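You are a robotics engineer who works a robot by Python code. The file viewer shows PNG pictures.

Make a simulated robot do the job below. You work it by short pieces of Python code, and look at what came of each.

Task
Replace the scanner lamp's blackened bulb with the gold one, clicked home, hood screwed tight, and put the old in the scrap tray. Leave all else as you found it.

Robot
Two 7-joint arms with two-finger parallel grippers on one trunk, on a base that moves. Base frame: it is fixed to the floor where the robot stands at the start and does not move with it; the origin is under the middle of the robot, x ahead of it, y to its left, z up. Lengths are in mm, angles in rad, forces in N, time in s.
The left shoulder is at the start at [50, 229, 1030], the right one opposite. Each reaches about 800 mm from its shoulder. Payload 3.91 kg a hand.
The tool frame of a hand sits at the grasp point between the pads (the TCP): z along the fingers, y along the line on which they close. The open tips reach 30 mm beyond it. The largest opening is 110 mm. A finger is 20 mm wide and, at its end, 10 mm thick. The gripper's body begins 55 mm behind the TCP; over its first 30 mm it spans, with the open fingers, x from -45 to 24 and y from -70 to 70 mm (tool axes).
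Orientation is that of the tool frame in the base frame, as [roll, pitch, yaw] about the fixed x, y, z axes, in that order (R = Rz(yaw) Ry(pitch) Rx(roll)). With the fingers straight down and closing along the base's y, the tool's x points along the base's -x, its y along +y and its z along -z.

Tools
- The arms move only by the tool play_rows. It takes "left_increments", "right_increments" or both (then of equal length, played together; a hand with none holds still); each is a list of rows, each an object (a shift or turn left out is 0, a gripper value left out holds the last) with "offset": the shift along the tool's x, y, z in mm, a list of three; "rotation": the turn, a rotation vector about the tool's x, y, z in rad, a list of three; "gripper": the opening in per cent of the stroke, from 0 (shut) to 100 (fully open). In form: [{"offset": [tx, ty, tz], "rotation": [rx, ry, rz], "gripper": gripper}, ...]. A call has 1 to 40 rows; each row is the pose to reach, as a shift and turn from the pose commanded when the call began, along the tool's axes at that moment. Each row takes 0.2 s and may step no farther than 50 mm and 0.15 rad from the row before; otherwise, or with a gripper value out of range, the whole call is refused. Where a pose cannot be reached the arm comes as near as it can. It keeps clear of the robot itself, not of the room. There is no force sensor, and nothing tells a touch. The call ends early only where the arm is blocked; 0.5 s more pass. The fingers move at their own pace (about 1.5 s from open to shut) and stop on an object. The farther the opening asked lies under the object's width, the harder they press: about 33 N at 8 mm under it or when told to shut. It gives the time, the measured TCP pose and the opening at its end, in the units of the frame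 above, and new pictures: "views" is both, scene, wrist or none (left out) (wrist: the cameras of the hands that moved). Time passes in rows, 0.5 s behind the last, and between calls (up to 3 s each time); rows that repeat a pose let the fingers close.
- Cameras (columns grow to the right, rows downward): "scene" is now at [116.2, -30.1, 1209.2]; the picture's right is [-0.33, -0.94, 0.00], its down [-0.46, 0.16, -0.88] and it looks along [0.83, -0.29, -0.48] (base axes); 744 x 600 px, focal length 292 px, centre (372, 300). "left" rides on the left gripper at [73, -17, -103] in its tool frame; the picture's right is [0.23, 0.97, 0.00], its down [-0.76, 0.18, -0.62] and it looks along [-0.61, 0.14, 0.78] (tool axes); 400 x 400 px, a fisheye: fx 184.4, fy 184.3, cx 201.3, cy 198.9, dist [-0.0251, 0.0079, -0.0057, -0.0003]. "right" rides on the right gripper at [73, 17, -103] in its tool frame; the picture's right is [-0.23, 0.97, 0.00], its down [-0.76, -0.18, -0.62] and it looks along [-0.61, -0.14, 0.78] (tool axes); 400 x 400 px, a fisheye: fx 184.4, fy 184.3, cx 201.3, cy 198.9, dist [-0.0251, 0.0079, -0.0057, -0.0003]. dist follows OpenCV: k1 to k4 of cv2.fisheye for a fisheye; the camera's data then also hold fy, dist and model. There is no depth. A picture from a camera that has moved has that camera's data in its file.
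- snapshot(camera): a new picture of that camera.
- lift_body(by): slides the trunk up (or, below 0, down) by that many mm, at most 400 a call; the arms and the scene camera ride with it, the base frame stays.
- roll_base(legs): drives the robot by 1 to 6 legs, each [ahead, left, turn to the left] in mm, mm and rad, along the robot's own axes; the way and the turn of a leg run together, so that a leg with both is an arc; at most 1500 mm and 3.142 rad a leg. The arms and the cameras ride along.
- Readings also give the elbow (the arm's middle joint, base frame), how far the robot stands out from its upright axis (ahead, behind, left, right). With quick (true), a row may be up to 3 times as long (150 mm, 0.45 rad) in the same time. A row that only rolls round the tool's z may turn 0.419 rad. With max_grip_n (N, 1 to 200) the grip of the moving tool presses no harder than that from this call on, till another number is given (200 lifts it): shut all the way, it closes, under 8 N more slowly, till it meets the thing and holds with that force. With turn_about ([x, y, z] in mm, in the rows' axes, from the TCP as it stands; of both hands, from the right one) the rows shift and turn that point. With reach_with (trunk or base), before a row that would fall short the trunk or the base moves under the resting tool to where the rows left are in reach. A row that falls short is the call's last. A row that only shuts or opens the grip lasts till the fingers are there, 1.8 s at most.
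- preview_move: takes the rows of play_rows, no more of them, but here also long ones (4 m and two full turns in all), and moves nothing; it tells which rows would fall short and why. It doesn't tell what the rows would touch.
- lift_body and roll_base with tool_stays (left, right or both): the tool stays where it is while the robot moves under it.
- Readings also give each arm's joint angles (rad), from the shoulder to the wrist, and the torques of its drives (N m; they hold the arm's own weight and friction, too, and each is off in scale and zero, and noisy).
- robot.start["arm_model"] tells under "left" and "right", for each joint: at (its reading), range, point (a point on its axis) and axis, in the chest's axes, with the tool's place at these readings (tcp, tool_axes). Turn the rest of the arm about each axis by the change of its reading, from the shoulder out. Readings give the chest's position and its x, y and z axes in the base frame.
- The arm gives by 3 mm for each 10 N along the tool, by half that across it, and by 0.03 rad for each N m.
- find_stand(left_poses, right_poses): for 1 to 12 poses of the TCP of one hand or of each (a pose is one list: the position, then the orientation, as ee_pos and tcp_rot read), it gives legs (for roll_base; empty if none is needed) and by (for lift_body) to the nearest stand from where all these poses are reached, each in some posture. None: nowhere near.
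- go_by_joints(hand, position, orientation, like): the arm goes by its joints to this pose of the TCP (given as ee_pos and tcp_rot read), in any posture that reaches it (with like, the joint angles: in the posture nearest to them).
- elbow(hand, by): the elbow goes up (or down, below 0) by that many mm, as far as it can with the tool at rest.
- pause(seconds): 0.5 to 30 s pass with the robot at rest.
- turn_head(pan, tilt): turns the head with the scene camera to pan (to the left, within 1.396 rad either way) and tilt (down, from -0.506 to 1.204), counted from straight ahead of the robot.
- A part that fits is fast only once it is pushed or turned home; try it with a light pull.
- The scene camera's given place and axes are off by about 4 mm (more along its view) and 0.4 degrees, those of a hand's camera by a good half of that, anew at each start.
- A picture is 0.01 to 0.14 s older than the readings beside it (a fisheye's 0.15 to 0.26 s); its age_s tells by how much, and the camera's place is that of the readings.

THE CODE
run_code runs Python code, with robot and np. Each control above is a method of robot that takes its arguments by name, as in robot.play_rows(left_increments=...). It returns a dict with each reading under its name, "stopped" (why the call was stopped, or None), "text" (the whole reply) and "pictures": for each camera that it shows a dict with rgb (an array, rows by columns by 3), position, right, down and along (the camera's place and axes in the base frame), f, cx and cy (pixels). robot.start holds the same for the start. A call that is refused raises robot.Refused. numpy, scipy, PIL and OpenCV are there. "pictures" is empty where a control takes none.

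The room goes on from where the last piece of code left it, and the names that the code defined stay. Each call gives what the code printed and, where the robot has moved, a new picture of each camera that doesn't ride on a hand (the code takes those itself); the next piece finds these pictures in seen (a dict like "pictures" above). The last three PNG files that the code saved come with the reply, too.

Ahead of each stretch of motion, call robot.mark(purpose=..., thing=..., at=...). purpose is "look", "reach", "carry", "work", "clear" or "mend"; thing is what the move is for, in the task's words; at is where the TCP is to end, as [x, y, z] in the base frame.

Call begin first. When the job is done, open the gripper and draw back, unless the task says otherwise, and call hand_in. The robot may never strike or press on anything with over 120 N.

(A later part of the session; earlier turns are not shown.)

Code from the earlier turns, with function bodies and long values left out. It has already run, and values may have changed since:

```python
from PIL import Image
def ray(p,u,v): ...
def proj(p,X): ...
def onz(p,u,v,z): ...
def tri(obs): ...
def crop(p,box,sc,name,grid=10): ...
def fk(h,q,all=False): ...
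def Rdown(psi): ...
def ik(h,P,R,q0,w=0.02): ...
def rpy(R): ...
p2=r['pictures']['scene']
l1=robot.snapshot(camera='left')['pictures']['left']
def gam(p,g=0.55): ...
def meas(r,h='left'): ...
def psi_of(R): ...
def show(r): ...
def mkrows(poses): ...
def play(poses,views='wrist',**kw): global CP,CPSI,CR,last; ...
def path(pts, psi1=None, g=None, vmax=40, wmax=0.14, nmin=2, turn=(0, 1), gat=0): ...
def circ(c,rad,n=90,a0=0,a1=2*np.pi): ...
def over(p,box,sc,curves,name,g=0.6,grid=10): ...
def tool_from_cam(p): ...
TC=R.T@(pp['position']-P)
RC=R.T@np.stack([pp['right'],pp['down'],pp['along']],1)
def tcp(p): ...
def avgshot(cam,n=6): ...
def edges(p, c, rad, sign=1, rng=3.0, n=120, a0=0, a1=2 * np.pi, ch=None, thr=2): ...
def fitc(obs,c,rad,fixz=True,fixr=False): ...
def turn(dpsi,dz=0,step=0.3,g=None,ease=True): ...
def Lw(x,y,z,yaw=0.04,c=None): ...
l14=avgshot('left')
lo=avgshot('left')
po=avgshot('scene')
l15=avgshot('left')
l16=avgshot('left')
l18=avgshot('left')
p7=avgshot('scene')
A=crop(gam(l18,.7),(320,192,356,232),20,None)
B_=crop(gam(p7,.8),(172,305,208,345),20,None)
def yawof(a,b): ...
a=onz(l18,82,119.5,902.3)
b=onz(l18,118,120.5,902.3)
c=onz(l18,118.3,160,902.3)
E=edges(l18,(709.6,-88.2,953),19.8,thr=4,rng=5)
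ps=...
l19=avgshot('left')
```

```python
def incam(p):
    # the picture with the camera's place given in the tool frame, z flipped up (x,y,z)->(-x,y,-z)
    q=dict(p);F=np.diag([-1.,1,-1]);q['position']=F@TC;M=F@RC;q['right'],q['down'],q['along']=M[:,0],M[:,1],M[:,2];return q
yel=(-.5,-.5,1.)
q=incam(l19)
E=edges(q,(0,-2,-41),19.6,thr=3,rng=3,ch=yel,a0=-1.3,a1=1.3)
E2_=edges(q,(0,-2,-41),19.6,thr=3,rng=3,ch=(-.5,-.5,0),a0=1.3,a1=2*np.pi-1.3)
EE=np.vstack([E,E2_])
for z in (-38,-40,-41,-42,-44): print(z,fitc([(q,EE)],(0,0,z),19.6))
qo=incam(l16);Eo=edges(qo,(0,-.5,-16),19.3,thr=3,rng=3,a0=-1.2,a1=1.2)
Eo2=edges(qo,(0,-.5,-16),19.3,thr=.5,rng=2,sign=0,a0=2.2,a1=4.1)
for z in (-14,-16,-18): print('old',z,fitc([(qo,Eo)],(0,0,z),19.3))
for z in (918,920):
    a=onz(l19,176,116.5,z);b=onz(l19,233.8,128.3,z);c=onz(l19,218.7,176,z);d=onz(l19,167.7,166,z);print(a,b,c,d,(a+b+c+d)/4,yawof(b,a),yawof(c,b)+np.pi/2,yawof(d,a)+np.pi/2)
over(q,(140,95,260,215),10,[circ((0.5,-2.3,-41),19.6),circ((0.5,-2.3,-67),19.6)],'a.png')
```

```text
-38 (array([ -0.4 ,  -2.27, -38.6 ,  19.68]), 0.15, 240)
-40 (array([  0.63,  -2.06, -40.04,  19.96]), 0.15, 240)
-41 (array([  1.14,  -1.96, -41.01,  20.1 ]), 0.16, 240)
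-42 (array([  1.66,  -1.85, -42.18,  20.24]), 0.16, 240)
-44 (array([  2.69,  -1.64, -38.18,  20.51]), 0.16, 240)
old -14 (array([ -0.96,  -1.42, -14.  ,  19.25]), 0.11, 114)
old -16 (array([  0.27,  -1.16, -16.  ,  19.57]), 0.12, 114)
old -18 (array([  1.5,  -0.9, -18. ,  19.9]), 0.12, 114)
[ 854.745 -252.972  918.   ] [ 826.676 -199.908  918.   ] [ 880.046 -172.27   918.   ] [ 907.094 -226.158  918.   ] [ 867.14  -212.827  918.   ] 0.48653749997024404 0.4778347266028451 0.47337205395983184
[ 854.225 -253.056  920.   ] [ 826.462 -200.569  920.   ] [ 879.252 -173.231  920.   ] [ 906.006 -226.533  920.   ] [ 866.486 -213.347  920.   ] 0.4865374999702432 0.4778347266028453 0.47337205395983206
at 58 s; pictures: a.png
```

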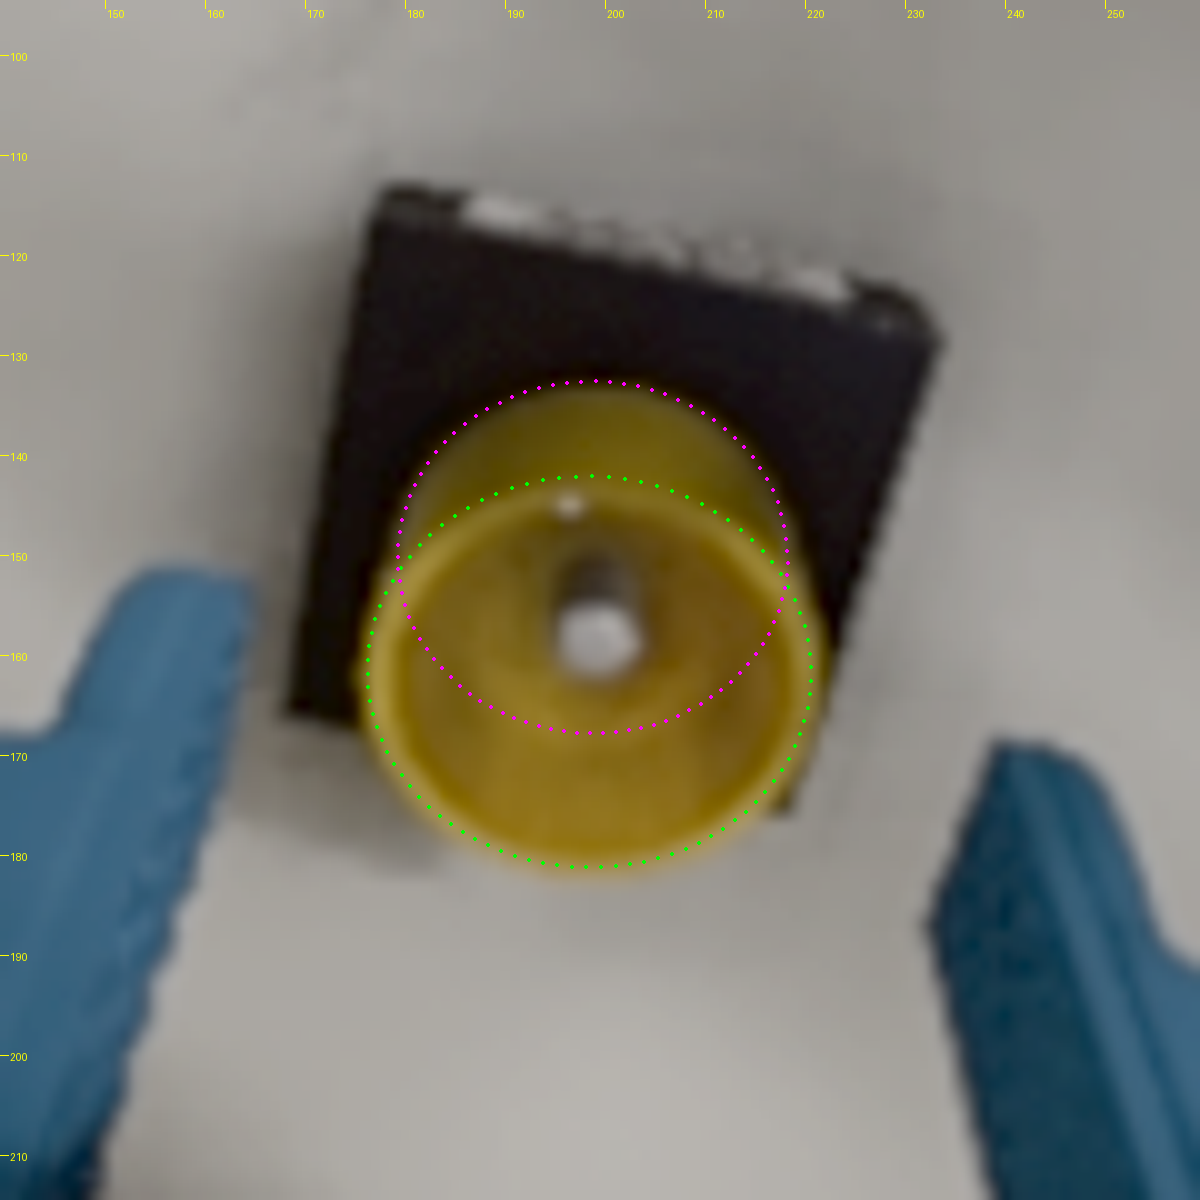

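```python
G=np.array([865.4,-213.1])
robot.mark(purpose="reach",thing="gold bulb",at=[*G,975])
ps=[(np.array([*G,z]),.475,g) for z,g in ((990,44),(981,None),(975.8,None),(975.2,None))]+[(np.array([*G,975.2]),.475,0)]
r=play(ps)
l20=avgshot('left');print(tcp(l20)[0])
def fitgold(p,z0=-18,c=(0.3,-1.1),show=None):
    q=incam(p)
    E=edges(q,(*c,z0),19.8,thr=3,rng=3,ch=yel,a0=-1.0,a1=1.0)
    Ei=edges(q,(*c,z0),17.9,thr=1,rng=2,ch=(1,1,1),n=120)
    Eb=edges(q,(*c,z0-26),19.6,thr=2,rng=3,ch=yel,a0=2.3,a1=4.1)
    for z in (z0+2,z0,z0-2): print(z,fitc([(q,E)],(0,0,z),19.6),fitc([(q,Ei)],(0,0,z),18),fitc([(q,Eb)],(0,0,z-26),19.6,fixr=True))
    if show: over(q,(140,100,260,220),10,[circ((*c,z0),19.6),circ((*c,z0-26),19.6)],show)
fitgold(l20,show='a.png')
```

```text
t 60.3 stop None P [ 864.7 -212.6  977.5] psi 0.478 z [ 0.     0.002 -1.   ] w 38.2 
  q [1.726, -0.066, -1.719, 0.958, -1.354, 1.534, -1.656] tau [15.48, -1.19, 1.97, 0.47, 0.12, 0.02, 0.13] cmd [ 865.4 -213.1  975.2] 0.475
[ 864.999 -214.03   976.39 ]
-16 (array([ -2.16,  -1.32, -16.  ,  20.04]), 0.04, 120) (array([ -0.94,  -1.12, -16.  ,  17.64]), 0.28, 97) (array([ -1.52,  -1.37, -42.  ,  19.6 ]), 0.07, 120)
-18 (array([ -0.97,  -1.05, -18.  ,  20.37]), 0.04, 120) (array([  0.26,  -0.86, -18.37,  17.93]), 0.28, 97) (array([ -0.84,  -1.17, -44.  ,  19.6 ]), 0.07, 120)
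-20 (array([  0.22,  -0.79, -20.  ,  20.7 ]), 0.04, 120) (array([  1.47,  -0.59, -20.  ,  18.22]), 0.29, 97) (array([ -0.16,  -0.98, -46.  ,  19.6 ]), 0.06, 120)
at 60 s; pictures: scene, a.png
```

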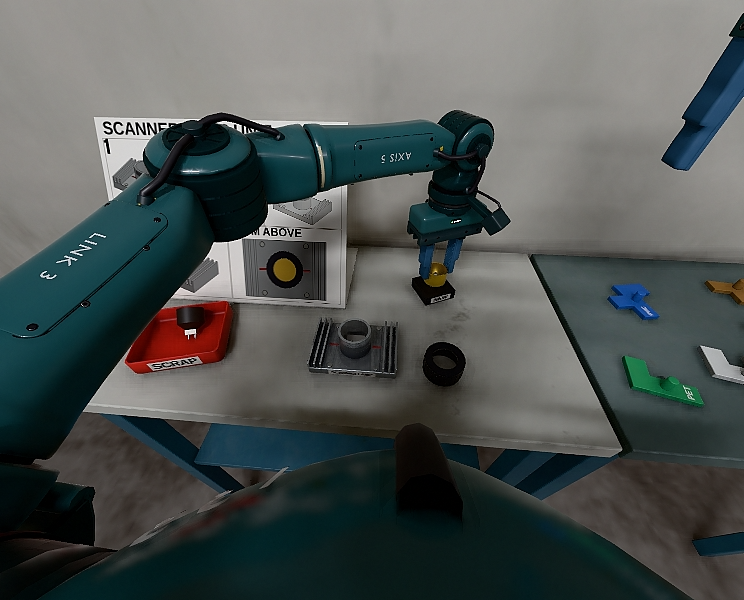

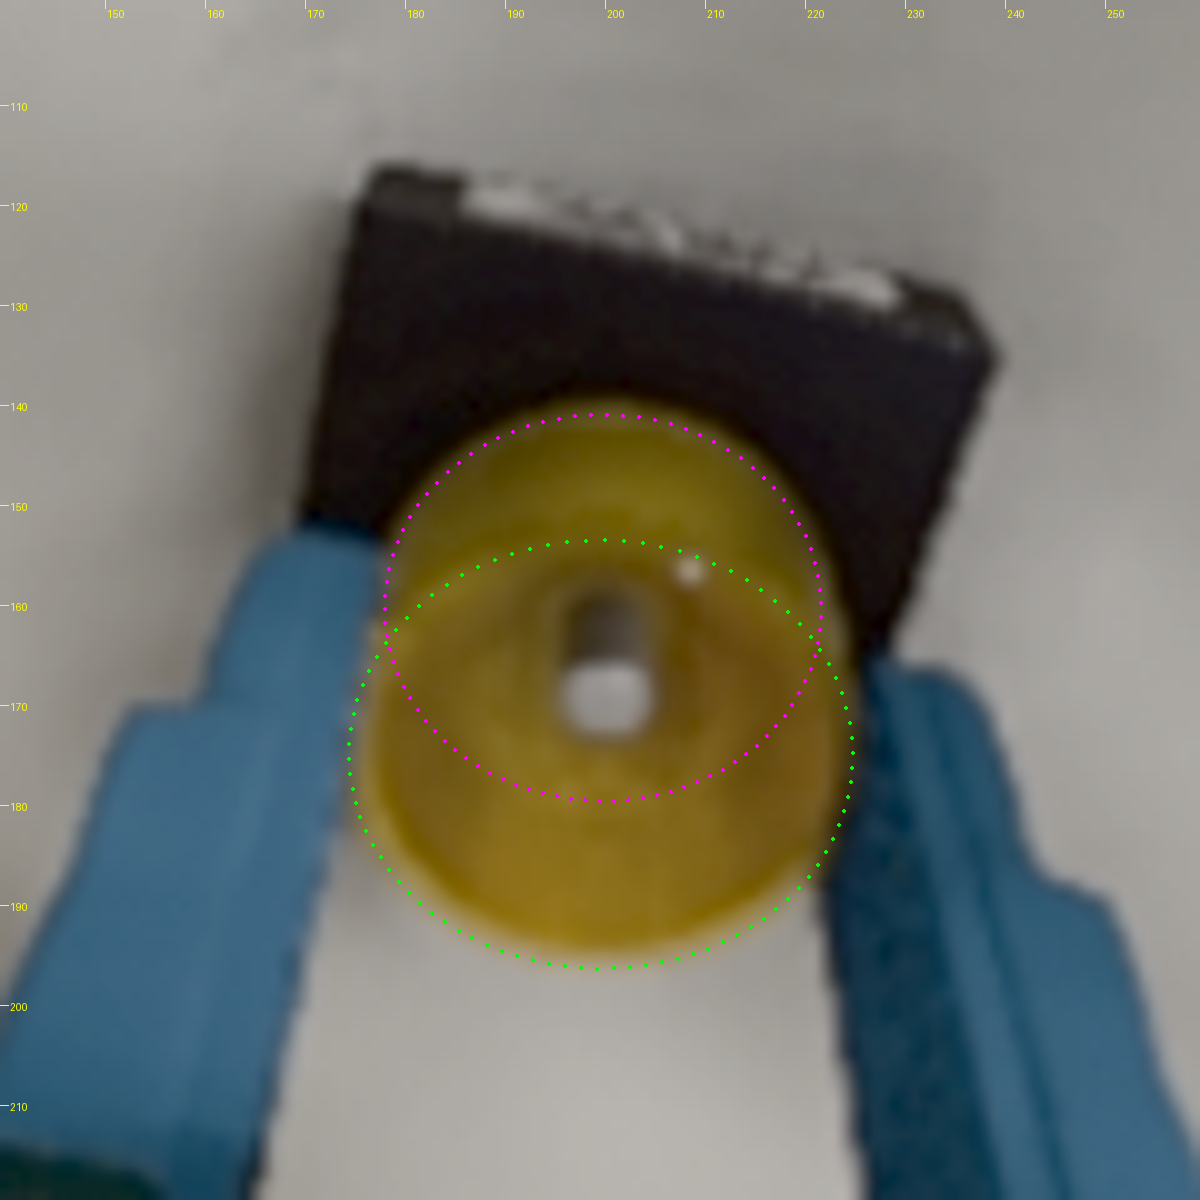

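```python
def camat(P,psi):
    q=dict(l20);R=Rdown(psi);q['position']=np.array(P,float)+R@TC;M=R@RC;q['right'],q['down'],q['along']=M[:,0],M[:,1],M[:,2];return q
for P,a in [((850,-195,1040),.42),((835,-175,1045),.38),((820,-160,1045),.33),((800,-145,1045),.28),((780,-130,1045),.2),((850,-170,1040),.42),((835,-155,1040),.4)]:
    print(P,a,proj(camat(P,a),[(866,-213.3,920),(709.6,-88.2,930)]).round())
crop(gam(l20,.7),(0,0,400,400),2,'a.png',grid=20)
```

```text
(850, -195, 1040) 0.42 [[182. 136.]
 [328. 116.]]
(835, -175, 1045) 0.38 [[164. 137.]
 [311. 107.]]
(820, -160, 1045) 0.33 [[149. 142.]
 [297. 102.]]
(800, -145, 1045) 0.28 [[136. 152.]
 [278. 102.]]
(780, -130, 1045) 0.2 [[126. 165.]
 [258. 102.]]
(850, -170, 1040) 0.42 [[166. 125.]
 [319. 102.]]
(835, -155, 1040) 0.4 [[150. 129.]
 [305.  99.]]
at 60 s; pictures: a.png
```

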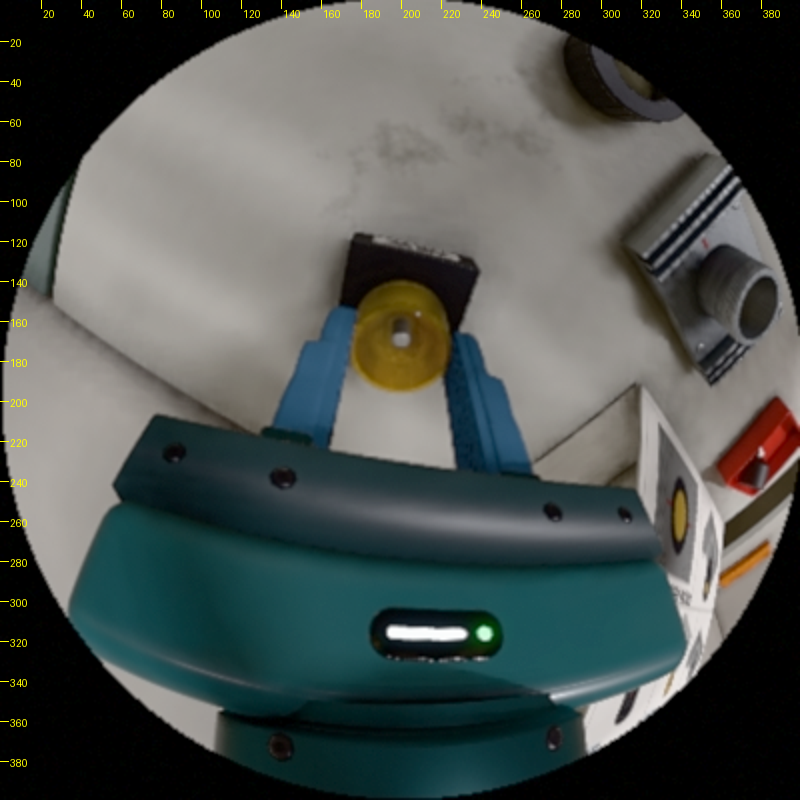

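```python
robot.mark(purpose="carry",thing="gold bulb to the lamp",at=[838,-178,1040])
ps=[(np.array(p,float),a,None) for p,a in [((*G,980),.475),((*G,990),.475),((*G,1005),.475),((861,-208,1023),.46),((850,-194,1035),.43),((840,-181,1039.5),.4),((838,-178,1040),.39),((837.8,-177.8,1040),.39)]]
r=play(ps)
l21=avgshot('left',12);print(tcp(l21)[0])
crop(gam(l21,.4),(125,100,235,205),11,'a.png')
p8=avgshot('scene',12);u,v=proj(p8,[838,-178,990])[0].round().astype(int)
crop(gam(p8,.6),(u-30,v-30,u+60,v+80),11,'b.png')
```

```text
t 62.3 stop None P [ 837.5 -176.9 1041. ] psi 0.393 z [-0.    -0.002 -1.   ] w 38.2 
  q [1.84, 0.099, -1.646, 1.196, -1.302, 1.623, -1.658] tau [14.51, -1.9, 2.35, 0.02, 0.13, 0.13, 0.11] cmd [ 837.8 -177.8 1040. ] 0.39
[ 837.226 -176.582 1040.997]
at 62 s; pictures: scene, a.png, b.png
```

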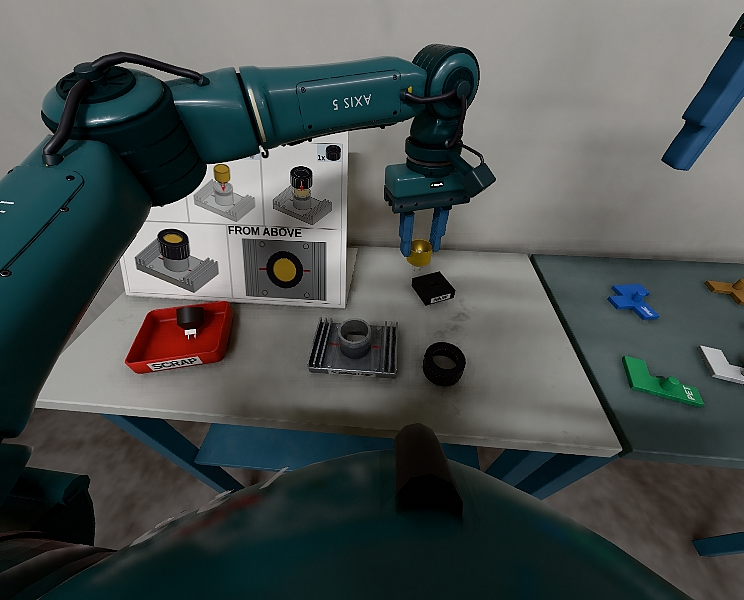

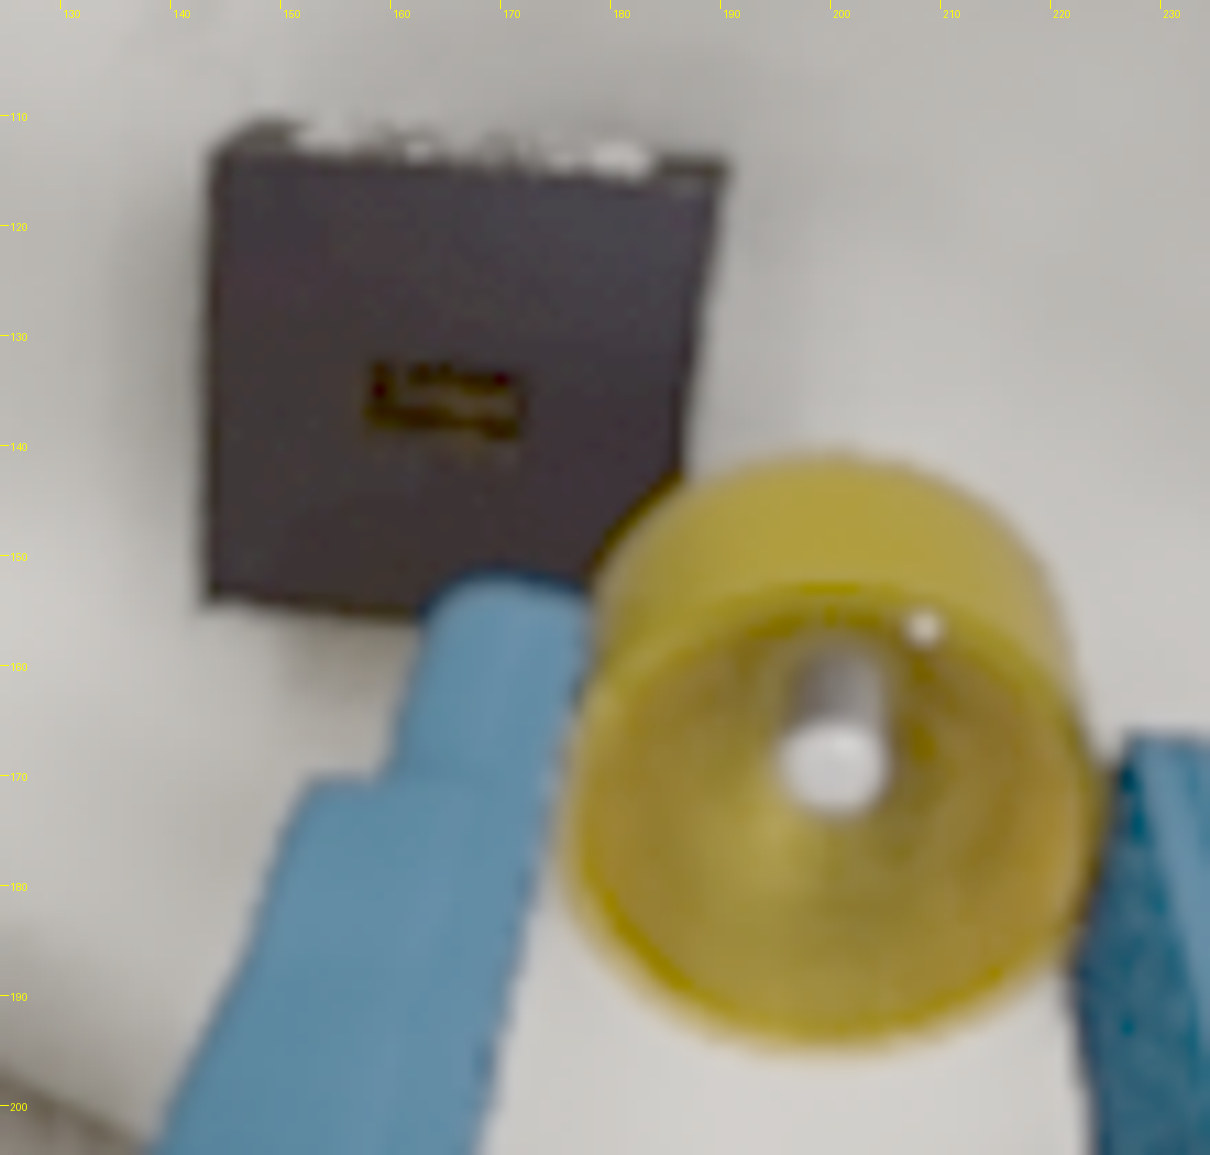

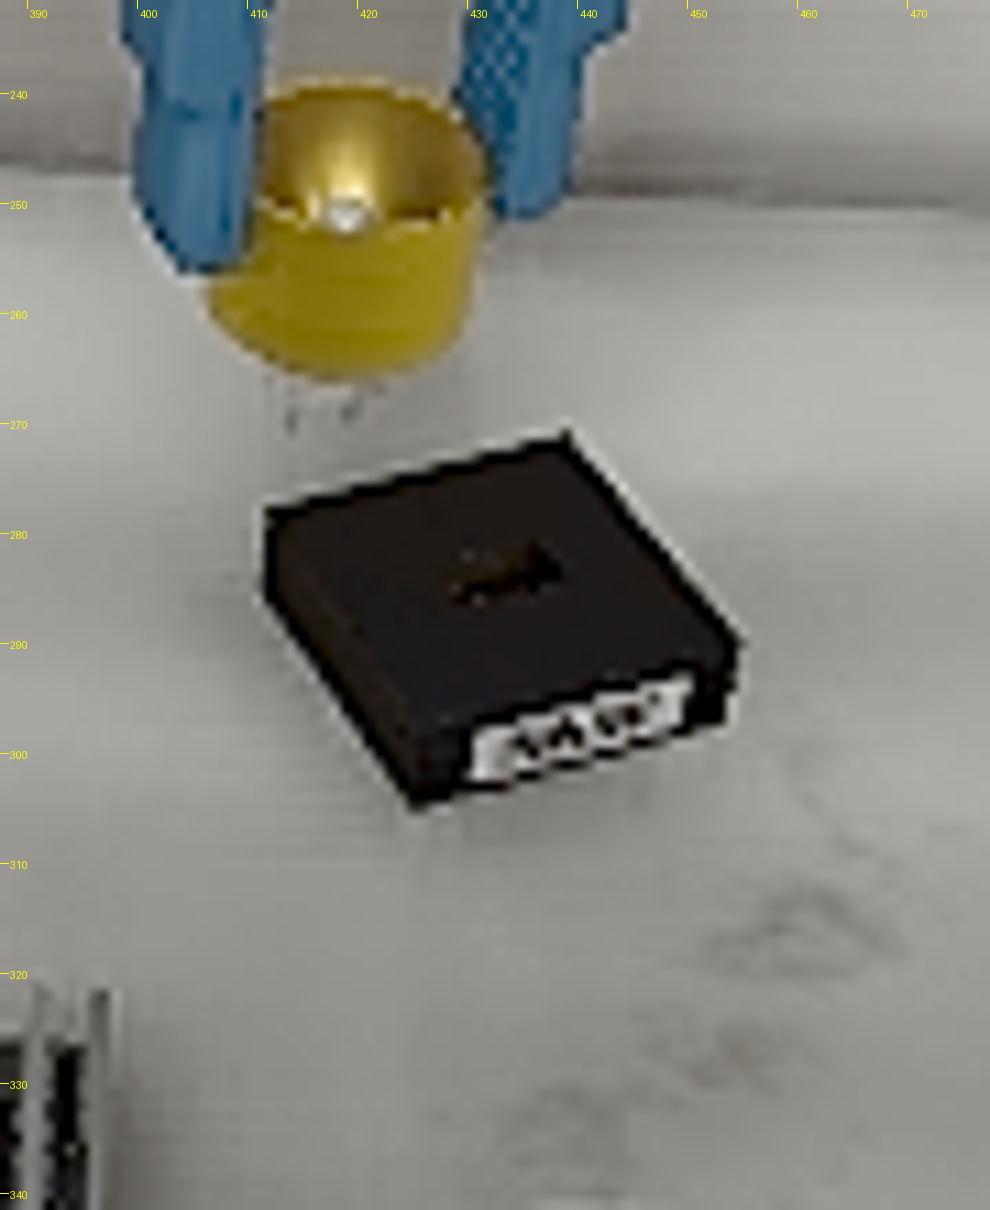

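```python
robot.mark(purpose="carry",thing="gold bulb to the lamp",at=[709.5,-88.6,1004])
ps=[(np.array(p,float),a,None) for p,a in [((826,-169,1040),.36),((797,-149,1041),.28),((763,-126,1041),.19),((733,-105,1040),.11),((715,-92.5,1036),.055),((709.8,-88.8,1027),.04),((709.5,-88.6,1015),.04),((709.5,-88.6,1006),.04),((709.5,-88.6,1004.2),.04),((709.5,-88.6,1004),.04)]]
r=play(ps)
l22=avgshot('left',12);print(tcp(l22)[0])
def marks(p,depth0):
    q=incam(p);img=p['fl'];red=img[...,0]-(img[...,1]+img[...,2])/2
    out=[]
    for sy in (-1,1):
        u,v=proj(q,[0,sy*33-.8,-depth0])[0];u=int(round(u));v=int(round(v))
        w=red[v-6:v+7,u-9:u+10].copy();w=np.clip(w-0.35*w.max(),0,None)
        V,U=np.mgrid[v-6:v+7,u-9:u+10];out.append(((U*w).sum()/w.sum(),(V*w).sum()/w.sum()))
    a=onz(q,*out[0],-depth0);b=onz(q,*out[1],-depth0)
    return dict(px=np.round(out,2),mid=((a+b)/2).round(2),span=round(np.linalg.norm(a-b),2),yaw=round(yawof(b,a),3))
def screws(p,depth0):
    q=incam(p);out=[]
    for sy in (-1,1):
        c=np.array([-37.5,sy*34-.8,-depth0])
        for it in range(2):
            E=edges(q,c,3.8,sign=0,rng=2,n=40,thr=1);x=fitc([(q,E)],c,3.8);c[:2]=x[0][:2]
        out.append(c.copy())
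    a,b=out
    return dict(mid=((a+b)/2).round(2),span=round(np.linalg.norm(a-b),2),yaw=round(yawof(b,a),3))
for k,p,z in (('l14',l14,1012),('lo',lo,985),('l15',l15,996.5),('l22',l22,1004.5)):
    print(k,marks(p,z-914),screws(p,z-915))
fitgold(l22,z0=-19)
crop(gam(l22,.6),(130,80,270,220),8,'a.png')
```

```text
t 64.6 stop None P [ 709.7  -88.5 1004. ] psi 0.043 z [ 0.001 -0.002 -1.   ] w 38.2 
  q [1.843, 0.52, -1.656, 1.983, -1.337, 1.524, -1.653] tau [11.72, -2.26, 2.58, 0.45, 0.04, -0.02, 0.16] cmd [ 709.5  -88.6 1004. ] 0.04
[ 708.835  -87.537 1004.233]
l14 {'px': array([[172.08, 134.82],
       [228.78, 147.84]]), 'mid': array([  0.78,  -0.07, -98.  ]), 'span': np.float64(68.01), 'yaw': np.float64(-0.017)} {'mid': array([-37.91,  -0.21, -97.  ]), 'span': np.float64(67.99), 'yaw': np.float64(0.009)}
lo {'px': array([[168.14, 143.93],
       [232.18, 157.7 ]]), 'mid': array([  1.17,  -0.07, -71.  ]), 'span': np.float64(68.21), 'yaw': np.float64(-0.005)} {'mid': array([-38.58,  -0.53, -70.  ]), 'span': np.float64(68.91), 'yaw': np.float64(0.038)}
l15 {'px': array([[169.4 , 140.35],
       [230.57, 153.59]]), 'mid': array([  1.62,  -0.28, -82.5 ]), 'span': np.float64(68.64), 'yaw': np.float64(-0.006)} {'mid': array([-40.89,  -0.76, -81.5 ]), 'span': np.float64(68.67), 'yaw': np.float64(-0.0)}
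l22 {'px': array([[170.64, 136.1 ],
       [229.95, 149.37]]), 'mid': array([ -0.31,  -0.43, -90.5 ]), 'span': np.float64(68.69), 'yaw': np.float64(-0.011)} {'mid': array([-38.75,  -0.52, -89.5 ]), 'span': np.float64(67.4), 'yaw': np.float64(0.019)}
-17 (array([ -0.51,  -1.25, -16.78,  19.55]), 0.05, 120) (array([ -0.68,  -0.89, -16.99,  17.64]), 0.16, 98) (array([ -1.25,  -1.23, -43.  ,  19.6 ]), 0.08, 120)
-19 (array([  0.69,  -0.99, -19.  ,  19.87]), 0.05, 120) (array([  0.52,  -0.62, -19.  ,  17.93]), 0.17, 98) (array([ -0.57,  -1.04, -45.  ,  19.6 ]), 0.05, 120)
-21 (array([  1.9 ,  -0.73, -20.99,  20.19]), 0.05, 120) (array([  1.73,  -0.36, -21.  ,  18.22]), 0.17, 98) (array([  0.11,  -0.84, -47.  ,  19.6 ]), 0.05, 120)
at 65 s; pictures: scene, a.png
```

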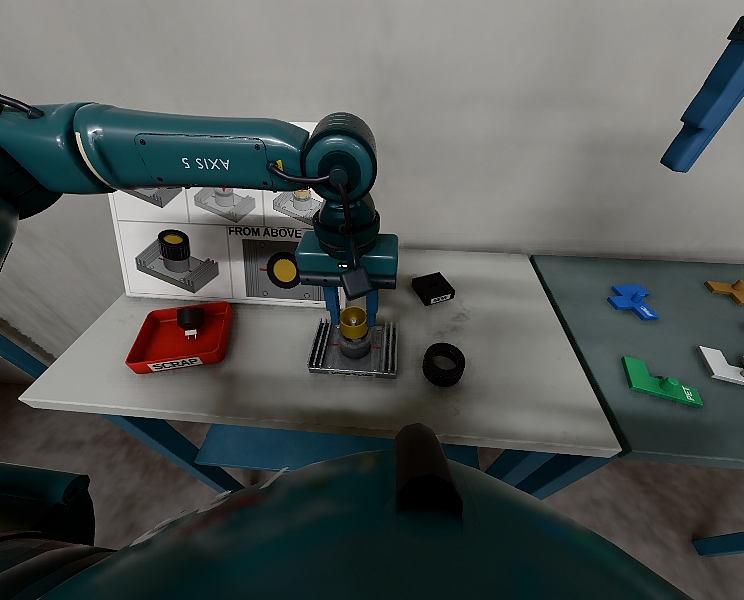

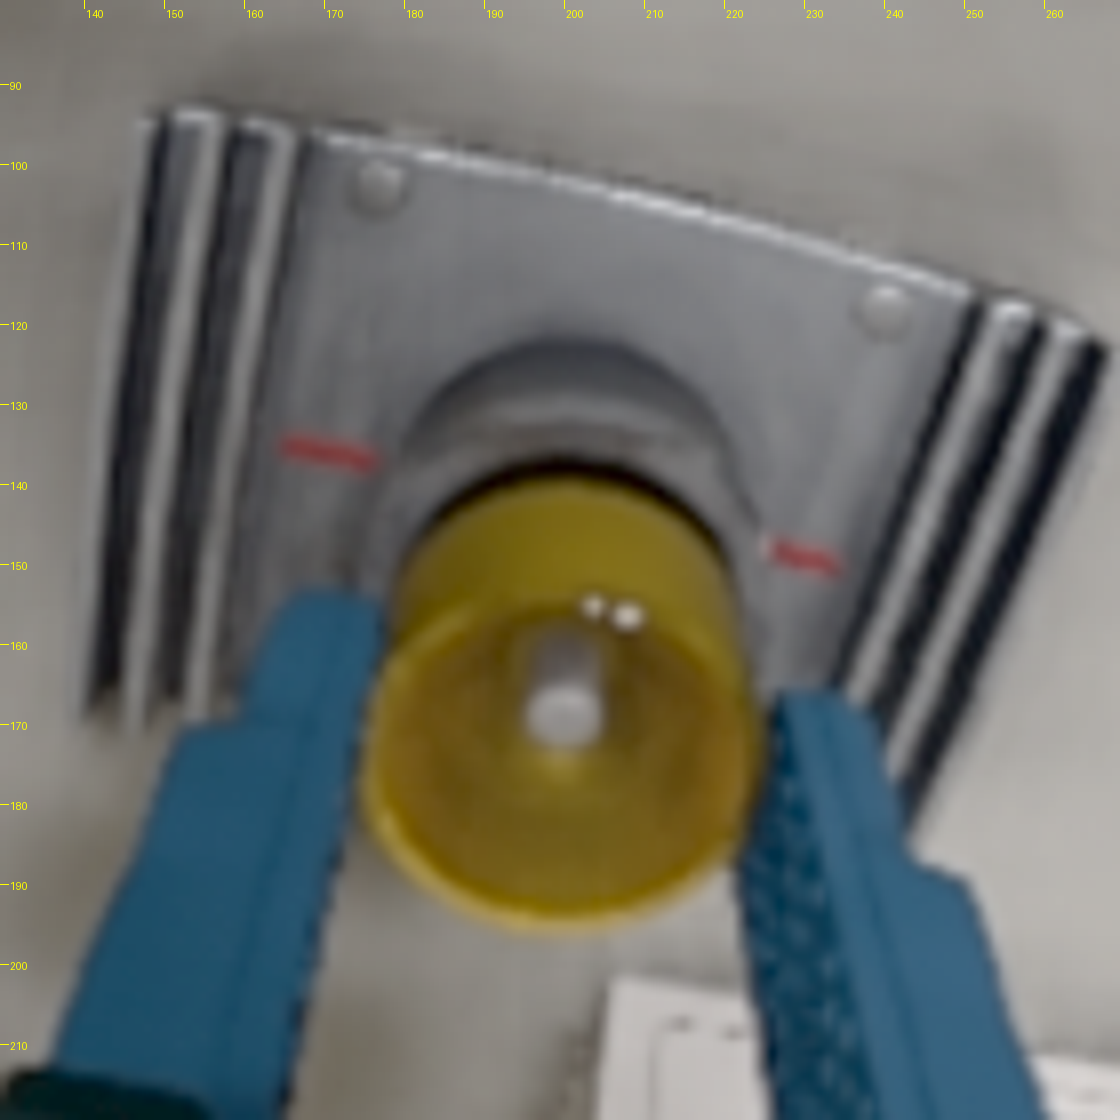

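```python
B=np.array([708.7,-88.8])
robot.mark(purpose="work",thing="press the gold bulb home",at=[*B,985])
r=play([(np.array([*B,z]),.037,None) for z in (1002,999,997.2,997)])
l23=avgshot('left',12);print(tcp(l23)[0])
print(marks(l23,997.3-914),screws(l23,997.3-915))
crop(gam(l23,.6),(130,80,270,220),8,'a.png')
```

```text
t 65.5 stop None P [709.4 -88.4 999.1] psi 0.036 z [ 0.    -0.001 -1.   ] w 38.2 
  q [1.834, 0.522, -1.662, 1.988, -1.349, 1.517, -1.658] tau [11.67, -2.66, 2.58, 0.48, 0.07, -0.01, 0.13] cmd [708.7 -88.8 997. ] 0.037
[708.524 -87.629 998.954]
{'px': array([[169.92, 139.04],
       [230.05, 151.88]]), 'mid': array([  0.2 ,  -0.64, -83.3 ]), 'span': np.float64(67.41), 'yaw': np.float64(-0.002)} {'mid': array([-39.77,  -0.75, -82.3 ]), 'span': np.float64(68.01), 'yaw': np.float64(0.026)}
at 66 s; pictures: scene, a.png
```

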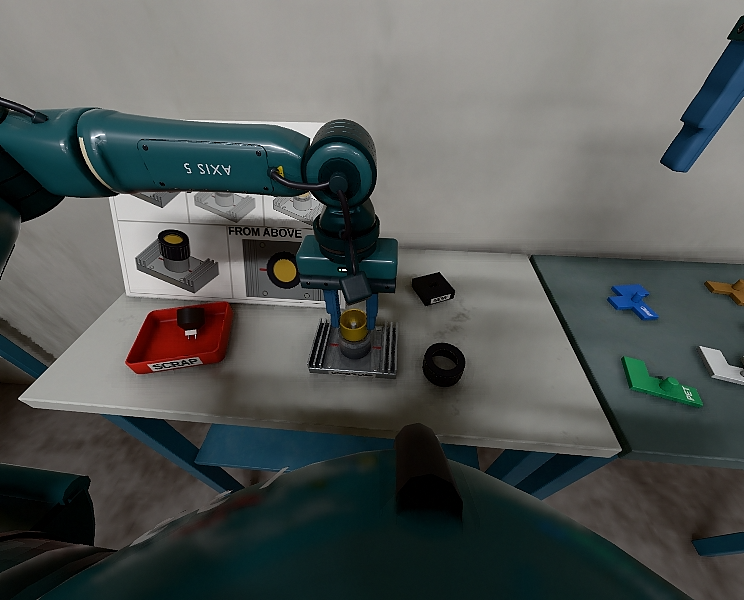

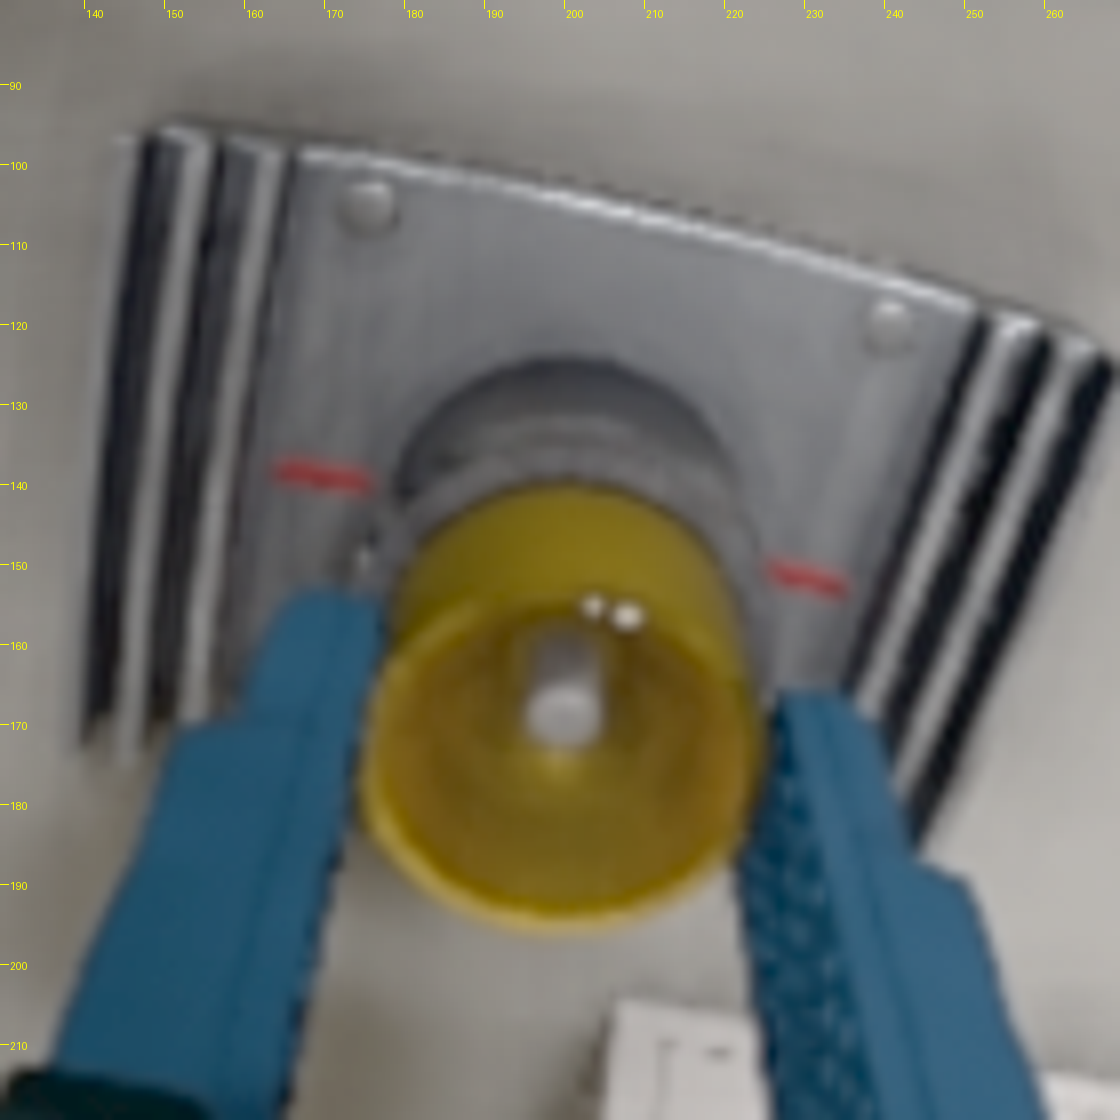

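```python
B=np.array([708.8,-89.1])
r=play([(np.array([*B,z]),.037,None) for z in (995,992.5,990,987.5,985.5,985)])
l24=avgshot('left',12);print(tcp(l24)[0])
print(marks(l24,988-914),screws(l24,988-915))
fitgold(l24,z0=-19)
crop(gam(l24,.6),(130,80,270,220),8,'a.png')
```

```text
t 66.9 stop None P [710.  -88.8 988.4] psi 0.035 z [ 0.005  0.004 -1.   ] w 38.2 
  q [1.813, 0.52, -1.677, 1.997, -1.379, 1.501, -1.649] tau [10.3, -4.09, 1.98, 1.65, 0.98, 0.03, 0.15] cmd [708.8 -89.1 985. ] 0.037
[710.101 -88.291 988.351]
{'px': array([[168.4 , 142.94],
       [231.95, 156.26]]), 'mid': array([  1.06,  -0.12, -74.  ]), 'span': np.float64(68.5), 'yaw': np.float64(0.001)} {'mid': array([-38.51,  -0.77, -73.  ]), 'span': np.float64(68.61), 'yaw': np.float64(0.003)}
-17 (array([ -0.74,  -1.29, -17.  ,  19.75]), 0.03, 120) (array([ -0.78,  -0.95, -17.02,  17.62]), 0.13, 99) (array([  3.45,   0.47, -43.  ,  19.6 ]), 0.02, 18)
-19 (array([  0.46,  -1.03, -19.  ,  20.08]), 0.03, 120) (array([  0.42,  -0.69, -19.36,  17.91]), 0.14, 99) (array([  4.26,   0.84, -45.  ,  19.6 ]), 0.02, 18)
-21 (array([  1.66,  -0.77, -21.06,  20.4 ]), 0.03, 120) (array([  1.63,  -0.42, -21.  ,  18.21]), 0.14, 99) (array([  5.07,   1.21, -47.  ,  19.6 ]), 0.02, 18)
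at 67 s; pictures: scene, a.png
```

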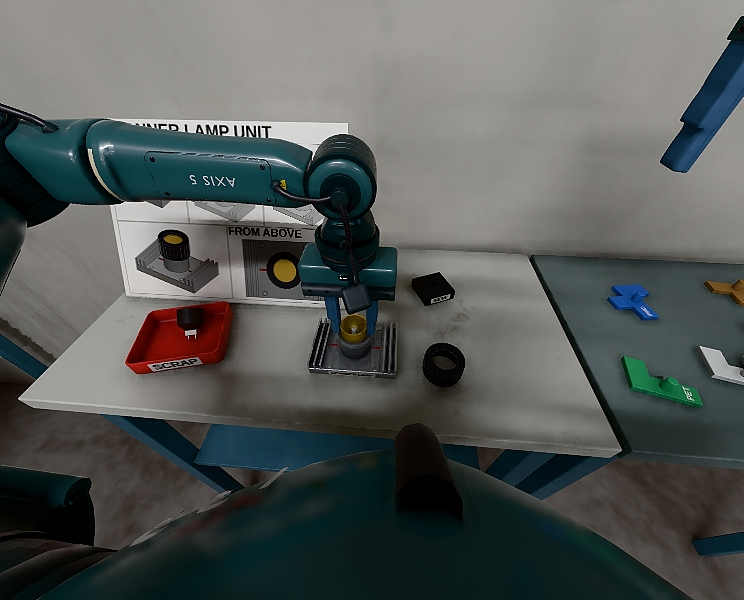

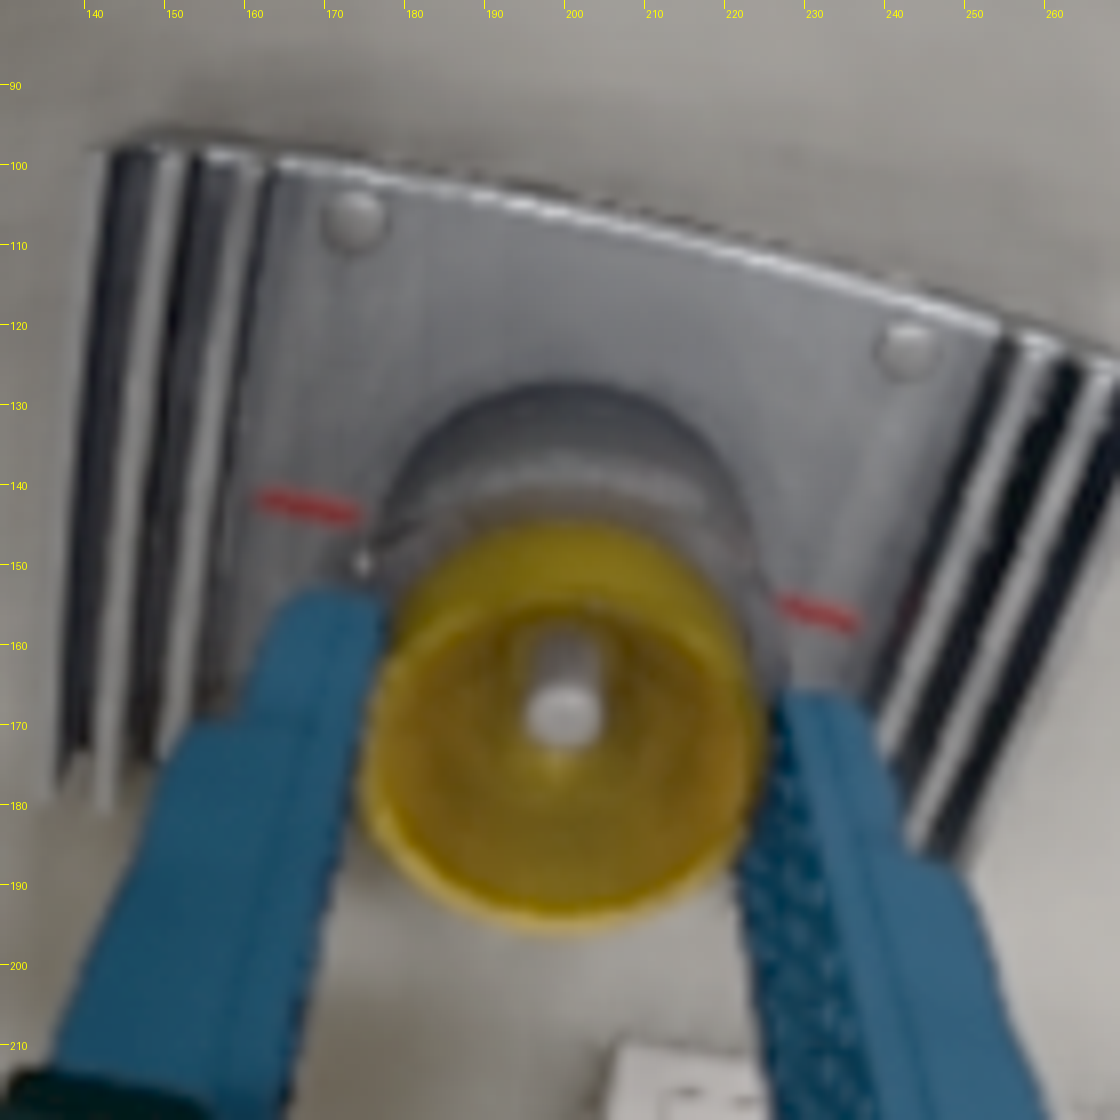

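```python
B=np.array([709.2,-88.9])
r=play([(np.array([*B,z]),.037,None) for z in (982.5,980,979,979)])
l25=avgshot('left',12);print(tcp(l25)[0])
print(marks(l25,988-914),screws(l25,988-915))
fitgold(l25,z0=-19)
crop(gam(l25,.6),(130,80,270,220),8,'a.png')
```

```text
t 67.8 stop None P [710.2 -88.7 988.2] psi 0.035 z [ 0.007 -0.001 -1.   ] w 38.2 
  q [1.81, 0.522, -1.677, 1.993, -1.382, 1.499, -1.653] tau [6.26, -4.68, -1.17, 2.07, 0.47, -0.04, 0.19] cmd [709.2 -88.9 979. ] 0.037
[710.274 -88.261 988.16 ]
{'px': array([[168.36, 142.53],
       [232.19, 155.91]]), 'mid': array([  0.61,  -0.12, -74.  ]), 'span': np.float64(68.73), 'yaw': np.float64(0.001)} {'mid': array([-38.74,  -1.21, -73.  ]), 'span': np.float64(69.66), 'yaw': np.float64(0.01)}
-17 (array([ -0.63,  -1.26, -16.7 ,  19.68]), 0.05, 120) (array([ -0.8 ,  -0.91, -17.  ,  17.62]), 0.12, 98) (array([  3.1 ,   0.43, -43.  ,  19.6 ]), 0.03, 24)
-19 (array([  0.58,  -1.  , -19.  ,  20.  ]), 0.05, 120) (array([  0.4 ,  -0.64, -19.  ,  17.91]), 0.12, 98) (array([  3.9,   0.8, -45. ,  19.6]), 0.03, 24)
-21 (array([  1.78,  -0.74, -20.15,  20.33]), 0.05, 120) (array([  1.6 ,  -0.38, -20.82,  18.21]), 0.12, 98) (array([  4.71,   1.16, -47.  ,  19.6 ]), 0.03, 24)
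at 68 s; pictures: scene, a.png
```

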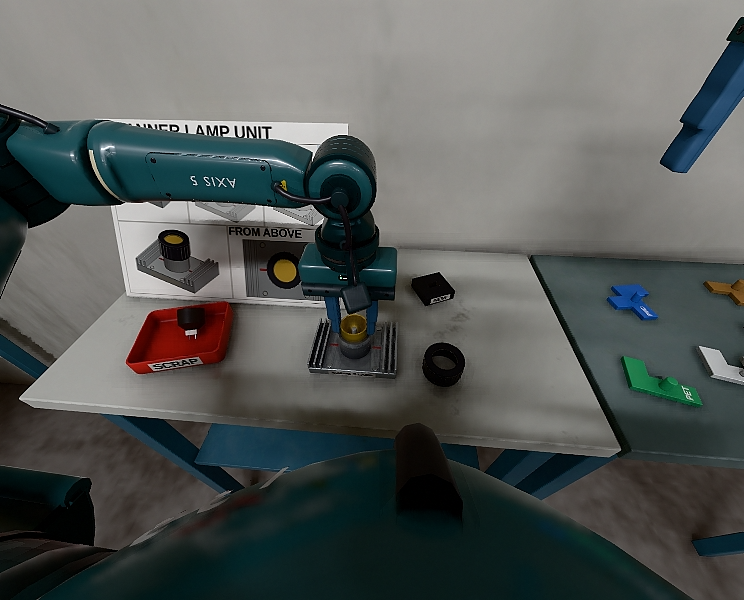

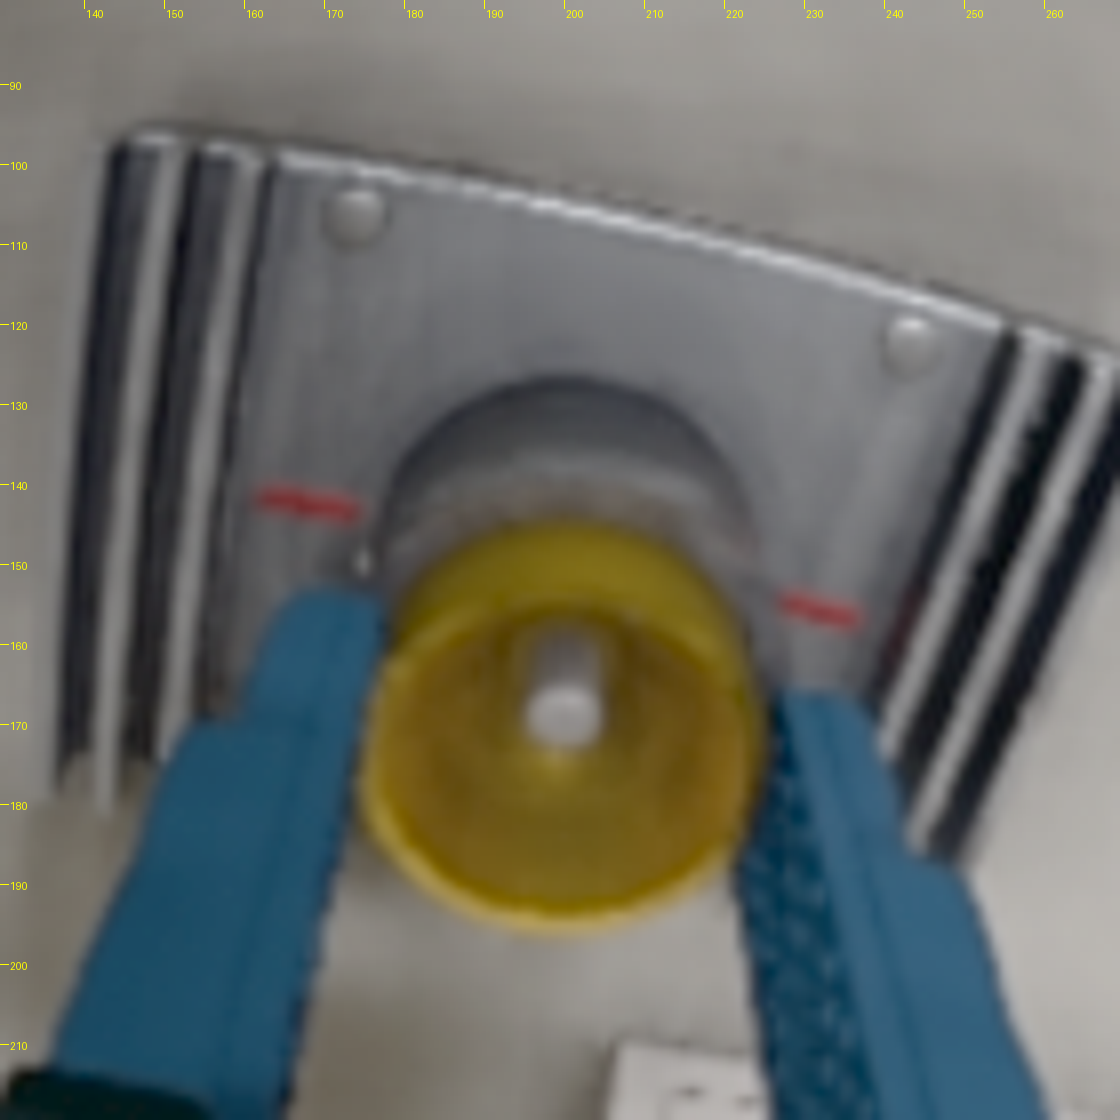

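```python
robot.mark(purpose="work",thing="light pull on the gold bulb",at=[*B,991])
r=play([(np.array([*B,z]),.037,None) for z in (985,989,991,991.3,991.3)])
l26=avgshot('left',12);print(tcp(l26)[0])
print(marks(l26,988-914),screws(l26,988-915))
fitgold(l26,z0=-19)
p9=avgshot('scene',12)
Image.fromarray(np.hstack([np.array(crop(gam(p),(325,300,385,365),14,None)) for p in (po,p9)])).save('b.png')
Image.fromarray(np.hstack([np.array(crop(gam(p),(160,115,245,205),10,None)) for p in (lo,l26)])).save('a.png')
```

```text
t 69.0 stop None P [708.5 -87.6 993.9] psi 0.036 z [ 0.001  0.    -1.   ] w 38.2 
  q [1.817, 0.522, -1.665, 1.988, -1.365, 1.511, -1.656] tau [12.48, -2.89, 2.7, 0.61, 0.1, 0.07, 0.17] cmd [709.2 -88.9 991.3] 0.037
[708.969 -87.885 992.596]
{'px': array([[168.7 , 141.07],
       [231.36, 154.31]]), 'mid': array([ -1.03,  -0.79, -74.  ]), 'span': np.float64(67.19), 'yaw': np.float64(-0.0)} {'mid': array([-38.2 ,  -0.55, -73.  ]), 'span': np.float64(68.78), 'yaw': np.float64(0.009)}
-17 (array([ -0.67,  -1.29, -17.  ,  19.72]), 0.05, 120) (array([ -0.78,  -1.  , -17.  ,  17.62]), 0.11, 101) (array([  1.19,  -0.53, -43.  ,  19.6 ]), 0.17, 120)
-19 (array([  0.53,  -1.03, -19.  ,  20.04]), 0.05, 120) (array([  0.42,  -0.73, -19.  ,  17.91]), 0.11, 101) (array([  1.91,  -0.32, -45.  ,  19.6 ]), 0.19, 120)
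-21 (array([  1.73,  -0.77, -21.  ,  20.37]), 0.06, 120) (array([  1.62,  -0.47, -21.  ,  18.21]), 0.11, 101) (array([  2.63,  -0.12, -47.  ,  19.6 ]), 0.22, 120)
at 69 s; pictures: scene, b.png, a.png
```

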